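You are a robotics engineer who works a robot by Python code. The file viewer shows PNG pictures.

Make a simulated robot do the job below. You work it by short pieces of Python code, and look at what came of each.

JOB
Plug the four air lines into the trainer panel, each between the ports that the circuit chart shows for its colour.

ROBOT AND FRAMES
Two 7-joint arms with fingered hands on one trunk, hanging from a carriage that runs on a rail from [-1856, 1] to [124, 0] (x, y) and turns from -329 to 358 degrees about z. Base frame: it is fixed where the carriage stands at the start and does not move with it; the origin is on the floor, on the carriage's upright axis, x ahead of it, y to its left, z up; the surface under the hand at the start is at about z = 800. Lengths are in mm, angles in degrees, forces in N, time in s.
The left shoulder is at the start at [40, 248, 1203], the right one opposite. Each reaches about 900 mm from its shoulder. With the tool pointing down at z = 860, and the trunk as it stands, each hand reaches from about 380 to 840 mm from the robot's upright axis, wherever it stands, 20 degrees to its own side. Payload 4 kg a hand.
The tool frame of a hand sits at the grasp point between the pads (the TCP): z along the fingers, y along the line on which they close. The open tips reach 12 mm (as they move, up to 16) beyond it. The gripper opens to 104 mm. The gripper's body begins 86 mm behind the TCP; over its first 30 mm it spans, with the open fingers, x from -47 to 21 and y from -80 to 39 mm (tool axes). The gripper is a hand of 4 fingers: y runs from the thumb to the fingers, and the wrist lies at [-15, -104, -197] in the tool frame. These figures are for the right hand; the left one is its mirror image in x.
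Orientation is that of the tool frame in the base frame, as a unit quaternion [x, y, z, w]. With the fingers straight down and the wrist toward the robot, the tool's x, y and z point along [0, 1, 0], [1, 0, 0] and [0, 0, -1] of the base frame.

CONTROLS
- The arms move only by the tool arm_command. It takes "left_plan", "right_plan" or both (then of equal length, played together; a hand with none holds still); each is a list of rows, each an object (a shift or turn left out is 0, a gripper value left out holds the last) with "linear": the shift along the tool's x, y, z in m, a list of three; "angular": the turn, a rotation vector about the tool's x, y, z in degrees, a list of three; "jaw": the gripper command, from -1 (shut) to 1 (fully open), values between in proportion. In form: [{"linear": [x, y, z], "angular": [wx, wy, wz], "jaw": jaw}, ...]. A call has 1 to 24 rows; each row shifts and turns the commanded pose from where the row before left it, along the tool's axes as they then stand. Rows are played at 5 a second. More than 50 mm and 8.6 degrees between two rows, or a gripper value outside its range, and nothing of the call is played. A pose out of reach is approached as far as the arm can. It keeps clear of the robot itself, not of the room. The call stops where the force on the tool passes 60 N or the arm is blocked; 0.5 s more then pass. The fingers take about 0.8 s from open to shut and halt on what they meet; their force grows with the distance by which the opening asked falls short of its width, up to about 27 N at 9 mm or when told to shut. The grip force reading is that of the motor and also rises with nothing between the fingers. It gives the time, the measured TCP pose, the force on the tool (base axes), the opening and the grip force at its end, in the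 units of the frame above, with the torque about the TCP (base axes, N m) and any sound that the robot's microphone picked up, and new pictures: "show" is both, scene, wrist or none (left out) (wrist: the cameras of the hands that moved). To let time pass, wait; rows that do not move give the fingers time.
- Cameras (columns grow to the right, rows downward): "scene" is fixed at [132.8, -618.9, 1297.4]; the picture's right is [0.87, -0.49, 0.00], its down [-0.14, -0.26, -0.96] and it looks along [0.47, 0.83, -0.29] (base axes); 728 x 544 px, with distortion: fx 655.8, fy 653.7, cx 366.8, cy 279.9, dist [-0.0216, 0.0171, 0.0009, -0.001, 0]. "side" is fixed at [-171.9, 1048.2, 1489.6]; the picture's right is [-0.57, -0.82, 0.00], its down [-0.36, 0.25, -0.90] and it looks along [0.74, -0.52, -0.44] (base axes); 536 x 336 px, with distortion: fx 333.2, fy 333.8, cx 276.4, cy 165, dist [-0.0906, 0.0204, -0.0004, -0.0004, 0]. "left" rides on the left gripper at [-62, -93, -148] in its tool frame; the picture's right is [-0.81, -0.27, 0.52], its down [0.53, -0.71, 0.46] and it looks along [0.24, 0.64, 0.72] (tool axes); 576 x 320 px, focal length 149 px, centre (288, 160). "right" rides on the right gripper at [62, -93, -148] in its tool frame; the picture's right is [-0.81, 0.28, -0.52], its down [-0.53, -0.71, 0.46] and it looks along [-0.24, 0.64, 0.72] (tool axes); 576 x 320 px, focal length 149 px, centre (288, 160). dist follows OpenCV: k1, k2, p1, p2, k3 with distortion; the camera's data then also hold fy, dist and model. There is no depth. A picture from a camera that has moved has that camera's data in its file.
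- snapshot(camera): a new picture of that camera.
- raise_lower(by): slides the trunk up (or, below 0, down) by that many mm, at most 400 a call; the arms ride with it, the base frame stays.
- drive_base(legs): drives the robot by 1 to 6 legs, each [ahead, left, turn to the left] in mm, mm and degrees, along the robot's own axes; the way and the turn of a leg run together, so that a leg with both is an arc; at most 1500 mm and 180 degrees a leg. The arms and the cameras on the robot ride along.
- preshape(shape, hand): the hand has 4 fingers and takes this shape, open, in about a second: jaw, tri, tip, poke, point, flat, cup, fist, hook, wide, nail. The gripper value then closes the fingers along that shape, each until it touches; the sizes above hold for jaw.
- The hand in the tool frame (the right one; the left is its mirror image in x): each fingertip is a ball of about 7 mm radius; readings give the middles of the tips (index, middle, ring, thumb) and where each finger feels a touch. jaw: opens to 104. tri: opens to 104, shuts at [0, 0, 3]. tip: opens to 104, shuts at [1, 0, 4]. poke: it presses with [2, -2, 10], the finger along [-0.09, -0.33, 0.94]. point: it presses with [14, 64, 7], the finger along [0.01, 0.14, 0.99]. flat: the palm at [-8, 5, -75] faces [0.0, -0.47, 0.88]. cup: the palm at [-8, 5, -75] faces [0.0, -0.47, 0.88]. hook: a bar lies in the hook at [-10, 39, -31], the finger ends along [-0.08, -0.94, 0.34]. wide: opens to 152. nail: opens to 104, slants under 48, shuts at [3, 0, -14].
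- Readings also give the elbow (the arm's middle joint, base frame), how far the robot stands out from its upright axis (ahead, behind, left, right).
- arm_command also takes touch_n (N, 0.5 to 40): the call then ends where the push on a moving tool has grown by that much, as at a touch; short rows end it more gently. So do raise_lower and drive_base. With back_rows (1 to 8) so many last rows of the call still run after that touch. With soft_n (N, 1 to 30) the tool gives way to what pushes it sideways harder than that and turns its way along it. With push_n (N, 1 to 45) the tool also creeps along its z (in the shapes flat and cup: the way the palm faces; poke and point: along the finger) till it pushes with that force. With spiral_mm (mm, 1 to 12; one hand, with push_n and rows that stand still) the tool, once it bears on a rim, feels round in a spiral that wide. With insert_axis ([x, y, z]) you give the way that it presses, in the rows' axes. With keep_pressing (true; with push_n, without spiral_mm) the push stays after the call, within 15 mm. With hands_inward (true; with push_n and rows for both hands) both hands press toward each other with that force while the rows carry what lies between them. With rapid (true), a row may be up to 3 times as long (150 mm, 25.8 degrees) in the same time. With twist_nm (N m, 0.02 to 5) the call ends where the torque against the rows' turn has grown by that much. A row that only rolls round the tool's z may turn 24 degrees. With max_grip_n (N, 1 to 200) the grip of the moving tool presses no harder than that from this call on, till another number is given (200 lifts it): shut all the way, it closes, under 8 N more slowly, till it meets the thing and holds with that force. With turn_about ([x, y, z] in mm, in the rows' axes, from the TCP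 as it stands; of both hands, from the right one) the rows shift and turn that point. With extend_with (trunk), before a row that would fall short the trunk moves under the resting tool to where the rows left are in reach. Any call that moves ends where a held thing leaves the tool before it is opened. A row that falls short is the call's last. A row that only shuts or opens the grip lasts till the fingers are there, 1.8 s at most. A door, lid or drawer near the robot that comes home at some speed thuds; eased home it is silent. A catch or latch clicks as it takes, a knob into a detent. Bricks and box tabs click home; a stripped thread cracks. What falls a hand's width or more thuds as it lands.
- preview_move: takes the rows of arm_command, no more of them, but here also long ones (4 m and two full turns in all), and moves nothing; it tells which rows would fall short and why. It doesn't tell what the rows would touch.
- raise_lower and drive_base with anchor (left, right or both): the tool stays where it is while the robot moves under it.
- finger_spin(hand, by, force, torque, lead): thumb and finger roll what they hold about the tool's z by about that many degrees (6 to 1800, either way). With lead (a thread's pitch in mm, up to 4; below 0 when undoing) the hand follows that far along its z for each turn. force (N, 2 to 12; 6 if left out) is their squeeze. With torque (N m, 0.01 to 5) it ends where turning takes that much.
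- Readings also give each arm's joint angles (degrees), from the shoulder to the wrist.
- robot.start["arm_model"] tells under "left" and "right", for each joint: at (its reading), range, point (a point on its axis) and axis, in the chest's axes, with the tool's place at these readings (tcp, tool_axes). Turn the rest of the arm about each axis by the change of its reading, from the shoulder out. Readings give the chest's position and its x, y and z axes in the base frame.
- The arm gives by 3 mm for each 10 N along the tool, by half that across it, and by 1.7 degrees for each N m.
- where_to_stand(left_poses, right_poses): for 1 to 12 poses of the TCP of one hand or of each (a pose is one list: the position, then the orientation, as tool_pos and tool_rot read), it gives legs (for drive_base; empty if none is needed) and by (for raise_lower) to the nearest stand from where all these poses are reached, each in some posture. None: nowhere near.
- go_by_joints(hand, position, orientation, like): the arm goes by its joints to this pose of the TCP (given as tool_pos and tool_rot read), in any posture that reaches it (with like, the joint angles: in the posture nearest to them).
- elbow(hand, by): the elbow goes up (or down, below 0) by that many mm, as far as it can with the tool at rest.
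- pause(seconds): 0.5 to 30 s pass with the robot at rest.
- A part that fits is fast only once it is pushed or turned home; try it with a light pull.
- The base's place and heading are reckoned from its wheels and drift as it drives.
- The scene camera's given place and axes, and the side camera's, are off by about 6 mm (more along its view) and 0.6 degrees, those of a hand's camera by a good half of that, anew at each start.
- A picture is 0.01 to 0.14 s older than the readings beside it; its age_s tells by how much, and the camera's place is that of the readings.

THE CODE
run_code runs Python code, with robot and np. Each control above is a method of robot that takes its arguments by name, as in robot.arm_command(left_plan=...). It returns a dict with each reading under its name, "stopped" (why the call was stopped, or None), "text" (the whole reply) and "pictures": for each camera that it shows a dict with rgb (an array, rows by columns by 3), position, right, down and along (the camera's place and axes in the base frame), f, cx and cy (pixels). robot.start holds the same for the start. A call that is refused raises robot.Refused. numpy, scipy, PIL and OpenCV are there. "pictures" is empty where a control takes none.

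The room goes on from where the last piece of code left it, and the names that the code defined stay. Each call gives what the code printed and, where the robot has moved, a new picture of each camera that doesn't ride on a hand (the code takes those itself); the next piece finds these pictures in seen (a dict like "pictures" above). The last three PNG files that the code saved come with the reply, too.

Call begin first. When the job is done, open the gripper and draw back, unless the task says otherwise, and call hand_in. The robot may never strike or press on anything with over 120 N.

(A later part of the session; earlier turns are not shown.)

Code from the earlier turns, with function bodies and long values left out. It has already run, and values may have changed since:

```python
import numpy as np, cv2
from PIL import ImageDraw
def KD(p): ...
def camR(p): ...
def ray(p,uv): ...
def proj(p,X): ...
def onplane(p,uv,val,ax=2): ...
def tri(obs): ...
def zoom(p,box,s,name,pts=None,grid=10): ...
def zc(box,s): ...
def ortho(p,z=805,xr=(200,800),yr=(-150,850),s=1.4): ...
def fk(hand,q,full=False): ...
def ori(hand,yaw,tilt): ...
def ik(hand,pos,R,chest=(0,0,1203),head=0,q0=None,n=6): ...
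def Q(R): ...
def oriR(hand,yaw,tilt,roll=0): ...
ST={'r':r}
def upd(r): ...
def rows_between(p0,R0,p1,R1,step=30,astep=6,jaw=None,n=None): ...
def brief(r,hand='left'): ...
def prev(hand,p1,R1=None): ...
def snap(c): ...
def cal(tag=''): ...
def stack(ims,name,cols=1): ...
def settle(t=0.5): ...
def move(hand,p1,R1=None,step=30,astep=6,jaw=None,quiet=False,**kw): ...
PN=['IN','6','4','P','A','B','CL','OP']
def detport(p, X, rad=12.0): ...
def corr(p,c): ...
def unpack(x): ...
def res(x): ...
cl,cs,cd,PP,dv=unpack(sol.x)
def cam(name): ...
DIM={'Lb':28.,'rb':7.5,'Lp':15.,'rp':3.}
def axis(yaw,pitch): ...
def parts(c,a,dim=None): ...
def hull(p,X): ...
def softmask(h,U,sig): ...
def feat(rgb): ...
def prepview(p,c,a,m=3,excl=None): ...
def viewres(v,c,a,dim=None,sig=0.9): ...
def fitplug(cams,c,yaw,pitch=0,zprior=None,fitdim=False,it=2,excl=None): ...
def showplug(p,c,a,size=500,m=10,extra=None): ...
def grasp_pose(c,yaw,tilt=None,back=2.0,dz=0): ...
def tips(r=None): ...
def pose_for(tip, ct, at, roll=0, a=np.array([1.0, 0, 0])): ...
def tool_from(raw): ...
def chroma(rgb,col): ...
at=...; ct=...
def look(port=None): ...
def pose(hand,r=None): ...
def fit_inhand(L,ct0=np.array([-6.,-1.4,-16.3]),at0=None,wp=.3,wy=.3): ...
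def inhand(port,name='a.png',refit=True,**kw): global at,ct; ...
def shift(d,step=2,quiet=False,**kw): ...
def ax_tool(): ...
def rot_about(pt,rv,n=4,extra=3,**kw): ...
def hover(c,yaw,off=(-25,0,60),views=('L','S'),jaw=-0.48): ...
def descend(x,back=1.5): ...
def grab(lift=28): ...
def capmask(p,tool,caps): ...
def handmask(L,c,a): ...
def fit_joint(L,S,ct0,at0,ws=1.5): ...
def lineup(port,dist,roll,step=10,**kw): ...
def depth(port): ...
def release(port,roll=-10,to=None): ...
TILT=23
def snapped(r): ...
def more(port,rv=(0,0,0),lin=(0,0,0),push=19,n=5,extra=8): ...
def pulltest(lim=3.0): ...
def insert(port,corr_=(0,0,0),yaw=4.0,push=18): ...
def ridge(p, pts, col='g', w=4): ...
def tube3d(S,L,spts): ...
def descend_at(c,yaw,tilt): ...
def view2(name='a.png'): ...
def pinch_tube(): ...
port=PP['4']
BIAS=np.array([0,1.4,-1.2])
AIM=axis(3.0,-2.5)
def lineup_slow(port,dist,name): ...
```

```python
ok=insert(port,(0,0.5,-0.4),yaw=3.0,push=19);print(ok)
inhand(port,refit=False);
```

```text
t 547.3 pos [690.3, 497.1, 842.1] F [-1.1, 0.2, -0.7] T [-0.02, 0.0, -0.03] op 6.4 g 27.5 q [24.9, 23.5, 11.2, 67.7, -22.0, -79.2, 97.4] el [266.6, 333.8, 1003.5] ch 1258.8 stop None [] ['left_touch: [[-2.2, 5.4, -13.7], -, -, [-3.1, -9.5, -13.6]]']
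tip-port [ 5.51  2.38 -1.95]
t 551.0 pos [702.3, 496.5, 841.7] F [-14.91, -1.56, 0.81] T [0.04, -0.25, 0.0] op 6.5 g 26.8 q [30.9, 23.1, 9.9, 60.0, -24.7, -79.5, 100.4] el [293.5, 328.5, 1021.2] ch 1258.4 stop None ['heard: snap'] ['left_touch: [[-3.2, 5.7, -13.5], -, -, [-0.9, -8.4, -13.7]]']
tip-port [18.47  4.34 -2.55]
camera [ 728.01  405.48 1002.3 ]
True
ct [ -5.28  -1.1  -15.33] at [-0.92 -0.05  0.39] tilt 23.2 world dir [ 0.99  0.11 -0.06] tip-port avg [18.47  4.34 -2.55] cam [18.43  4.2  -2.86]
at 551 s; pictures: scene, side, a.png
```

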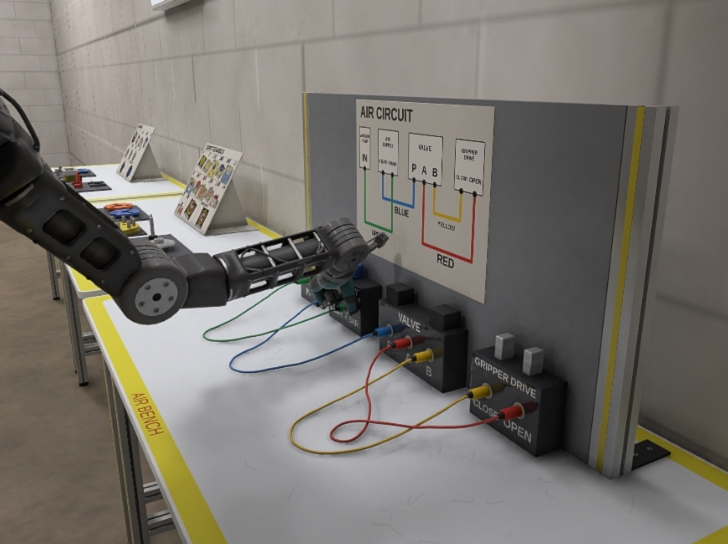

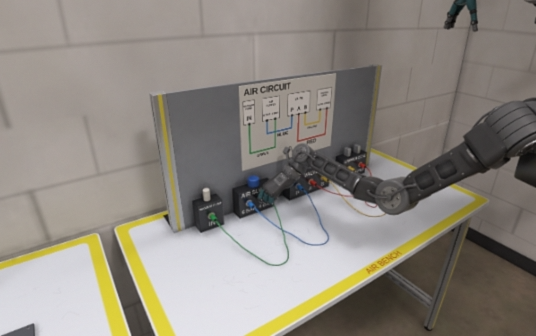

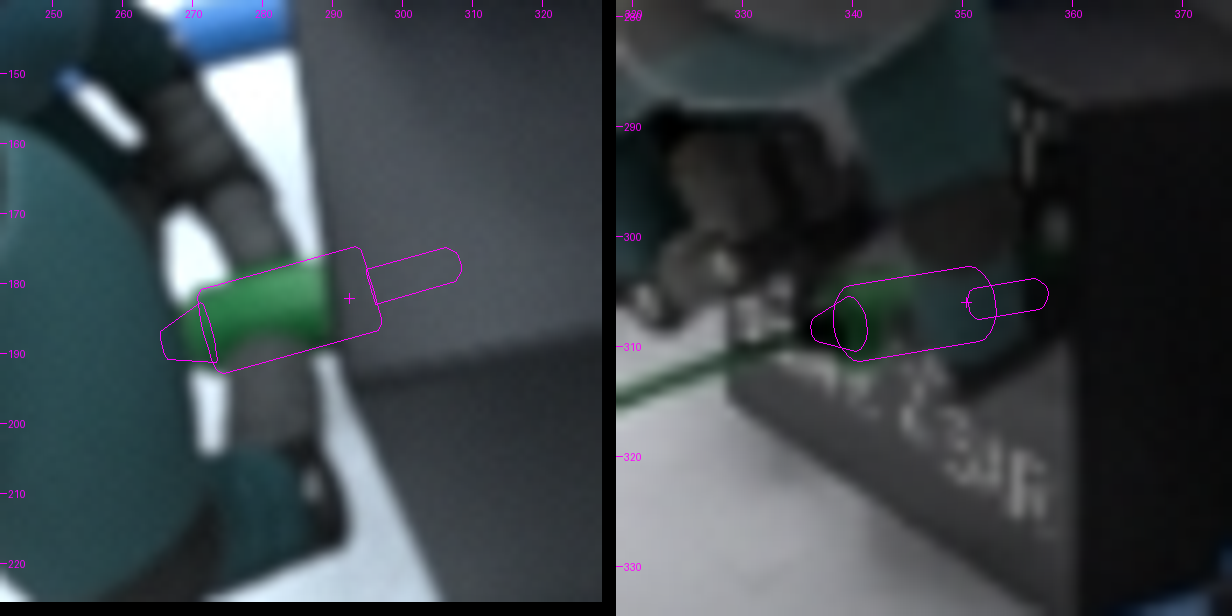

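```python
if pulltest():
    release(port,0)
    move('left',(500,480,1050),oriR('left',-15,40,-10))
    upd(robot.preshape(shape='jaw',hand='left'))
    r=upd(robot.arm_command(left_plan=[{'jaw':1},{},{}]))
    r=upd(robot.raise_lower(by=100));r=settle(3);brief(r)
    S=cam('scene');D=cam('side')
    ims=[]
    for k in PN:
        cin=PP[k]-[DIM['Lb']/2,0,0];im=showplug(S,cin,np.array([1.,0,0]),400,8);ImageDraw.Draw(im).text((30,30),k,fill=(255,255,0));ims.append(im)
    stack(ims,'b.png',cols=4)
    zoom(S,(180,90,580,480),3,'c.png',grid=0)
```

```text
0 [701.9, 496.5, 841.8] [-14.36, -0.63, -0.16] []
1 [701.1, 496.0, 841.3] [-8.56, -0.48, -0.11] []
2 [699.7, 496.8, 842.8] [-2.17, 1.24, -3.24] []
3 [699.5, 496.8, 842.8] [-0.52, 1.51, -2.84] []
4 [699.5, 496.9, 842.6] [-0.38, 0.4, -0.74] []
5 [699.5, 496.1, 841.9] [2.35, 1.4, -1.21] []
6 [699.5, 496.1, 842.1] [4.36, 0.43, -1.79] []
t 559.9 pos [698.3, 497.6, 841.2] F [0.76, -0.2, 0.27] T [0.01, 0.0, -0.01] op 28.4 g 0.1 q [29.0, 23.0, 10.5, 62.3, -24.3, -79.8, 100.1] el [283.5, 325.9, 1014.9] ch 1258.1 stop None [] []
seat [698.91 494.35 857.67  -0.25   0.31] [ 0.35  0.39 -0.72] 2.3722914475902206
t 565.5 pos [500.0, 480.4, 1050.2] F [-0.13, -0.24, 0.14] T [0.0, 0.01, -0.04] op 27.8 g 0.2 q [-5.5, 19.0, 47.9, 131.9, 17.4, -95.0, 71.6] el [112.1, 359.5, 958.9] ch 1257.6 stop None [] []
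   err [-0.28  0.55  0.1 ] ang 0.1
t 572.3 pos [499.9, 481.4, 1148.6] F [-0.13, -0.04, -0.04] T [-0.04, 0.02, -0.02] op 103.0 g 0.1 q [-6.0, 19.2, 47.8, 131.9, 17.6, -94.8, 72.0] el [104.9, 358.7, 1060.8] ch 1359.5 stop None [] []
at 572 s; pictures: scene, side, a.png, b.png, c.png
```

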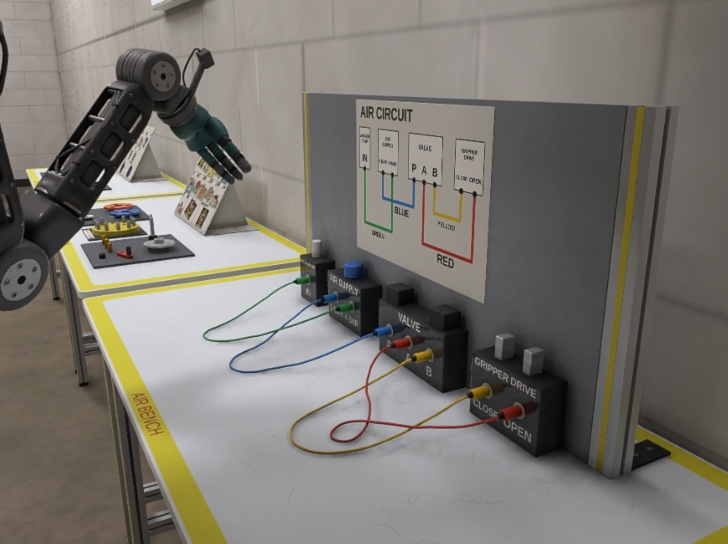

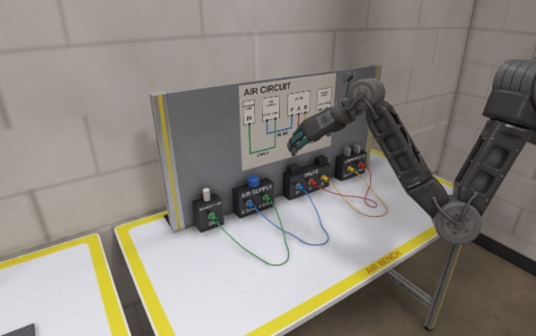

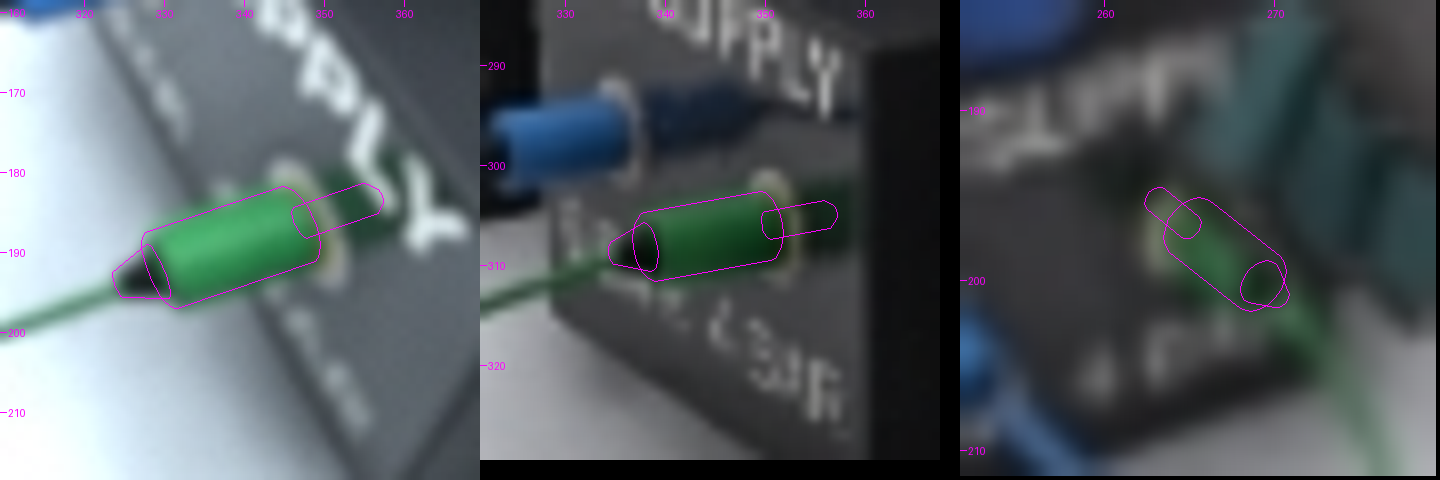

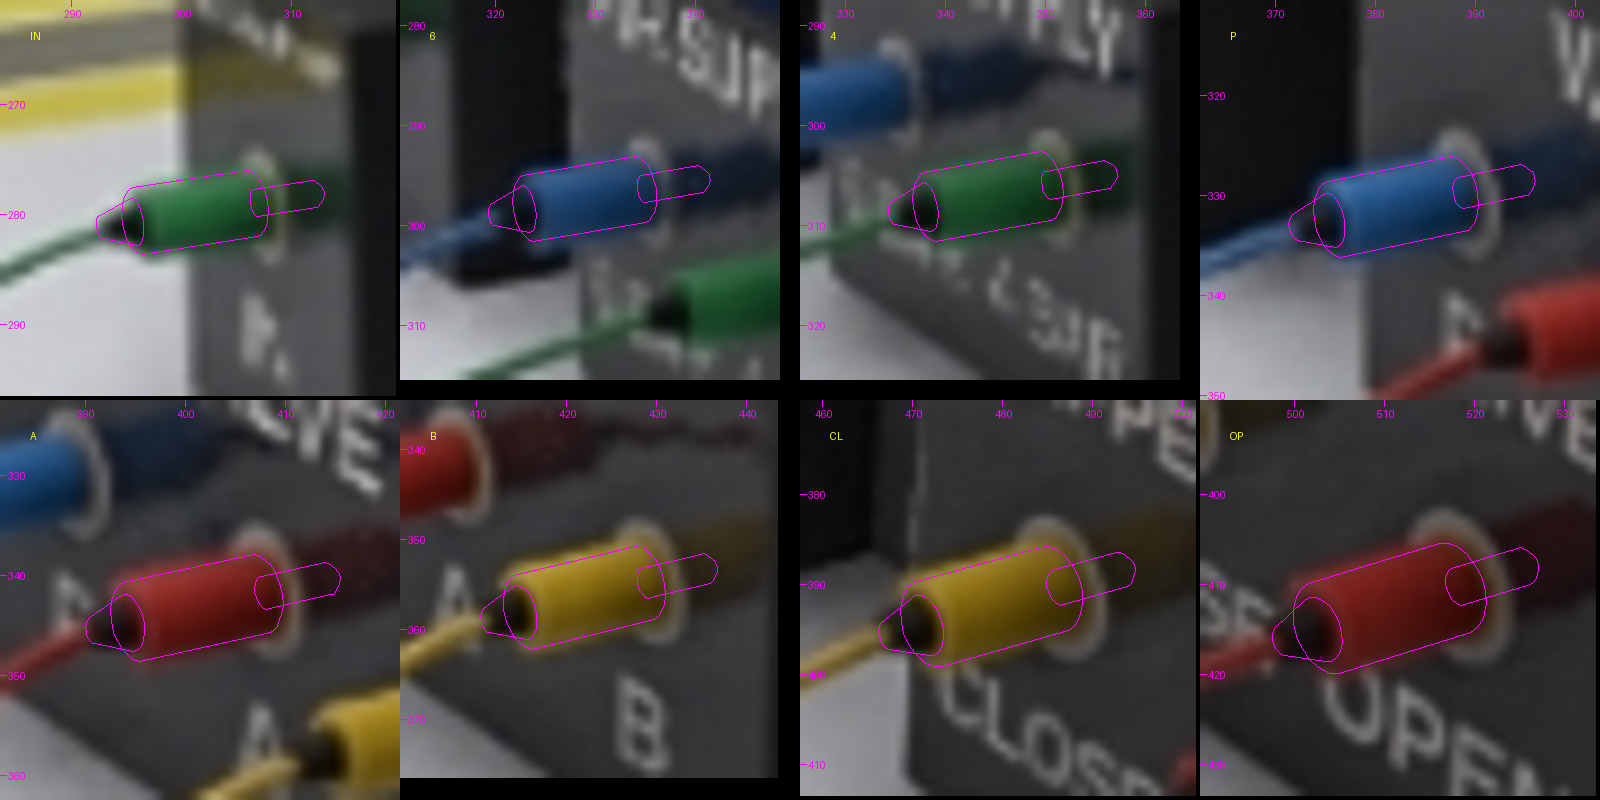

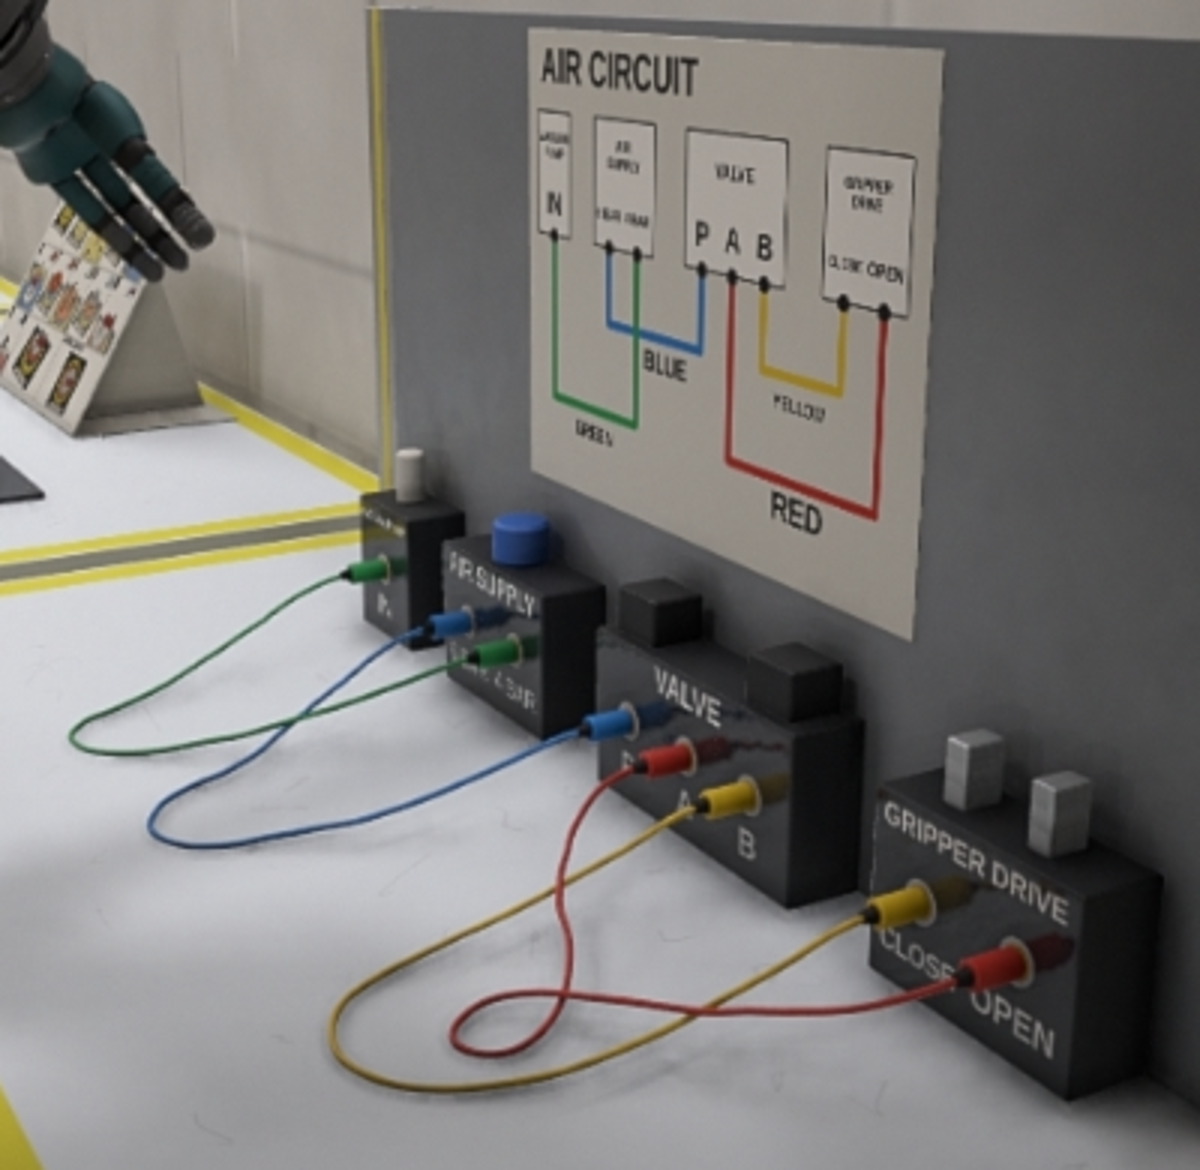

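Request:
hand_in()

```text
Handed in.
```

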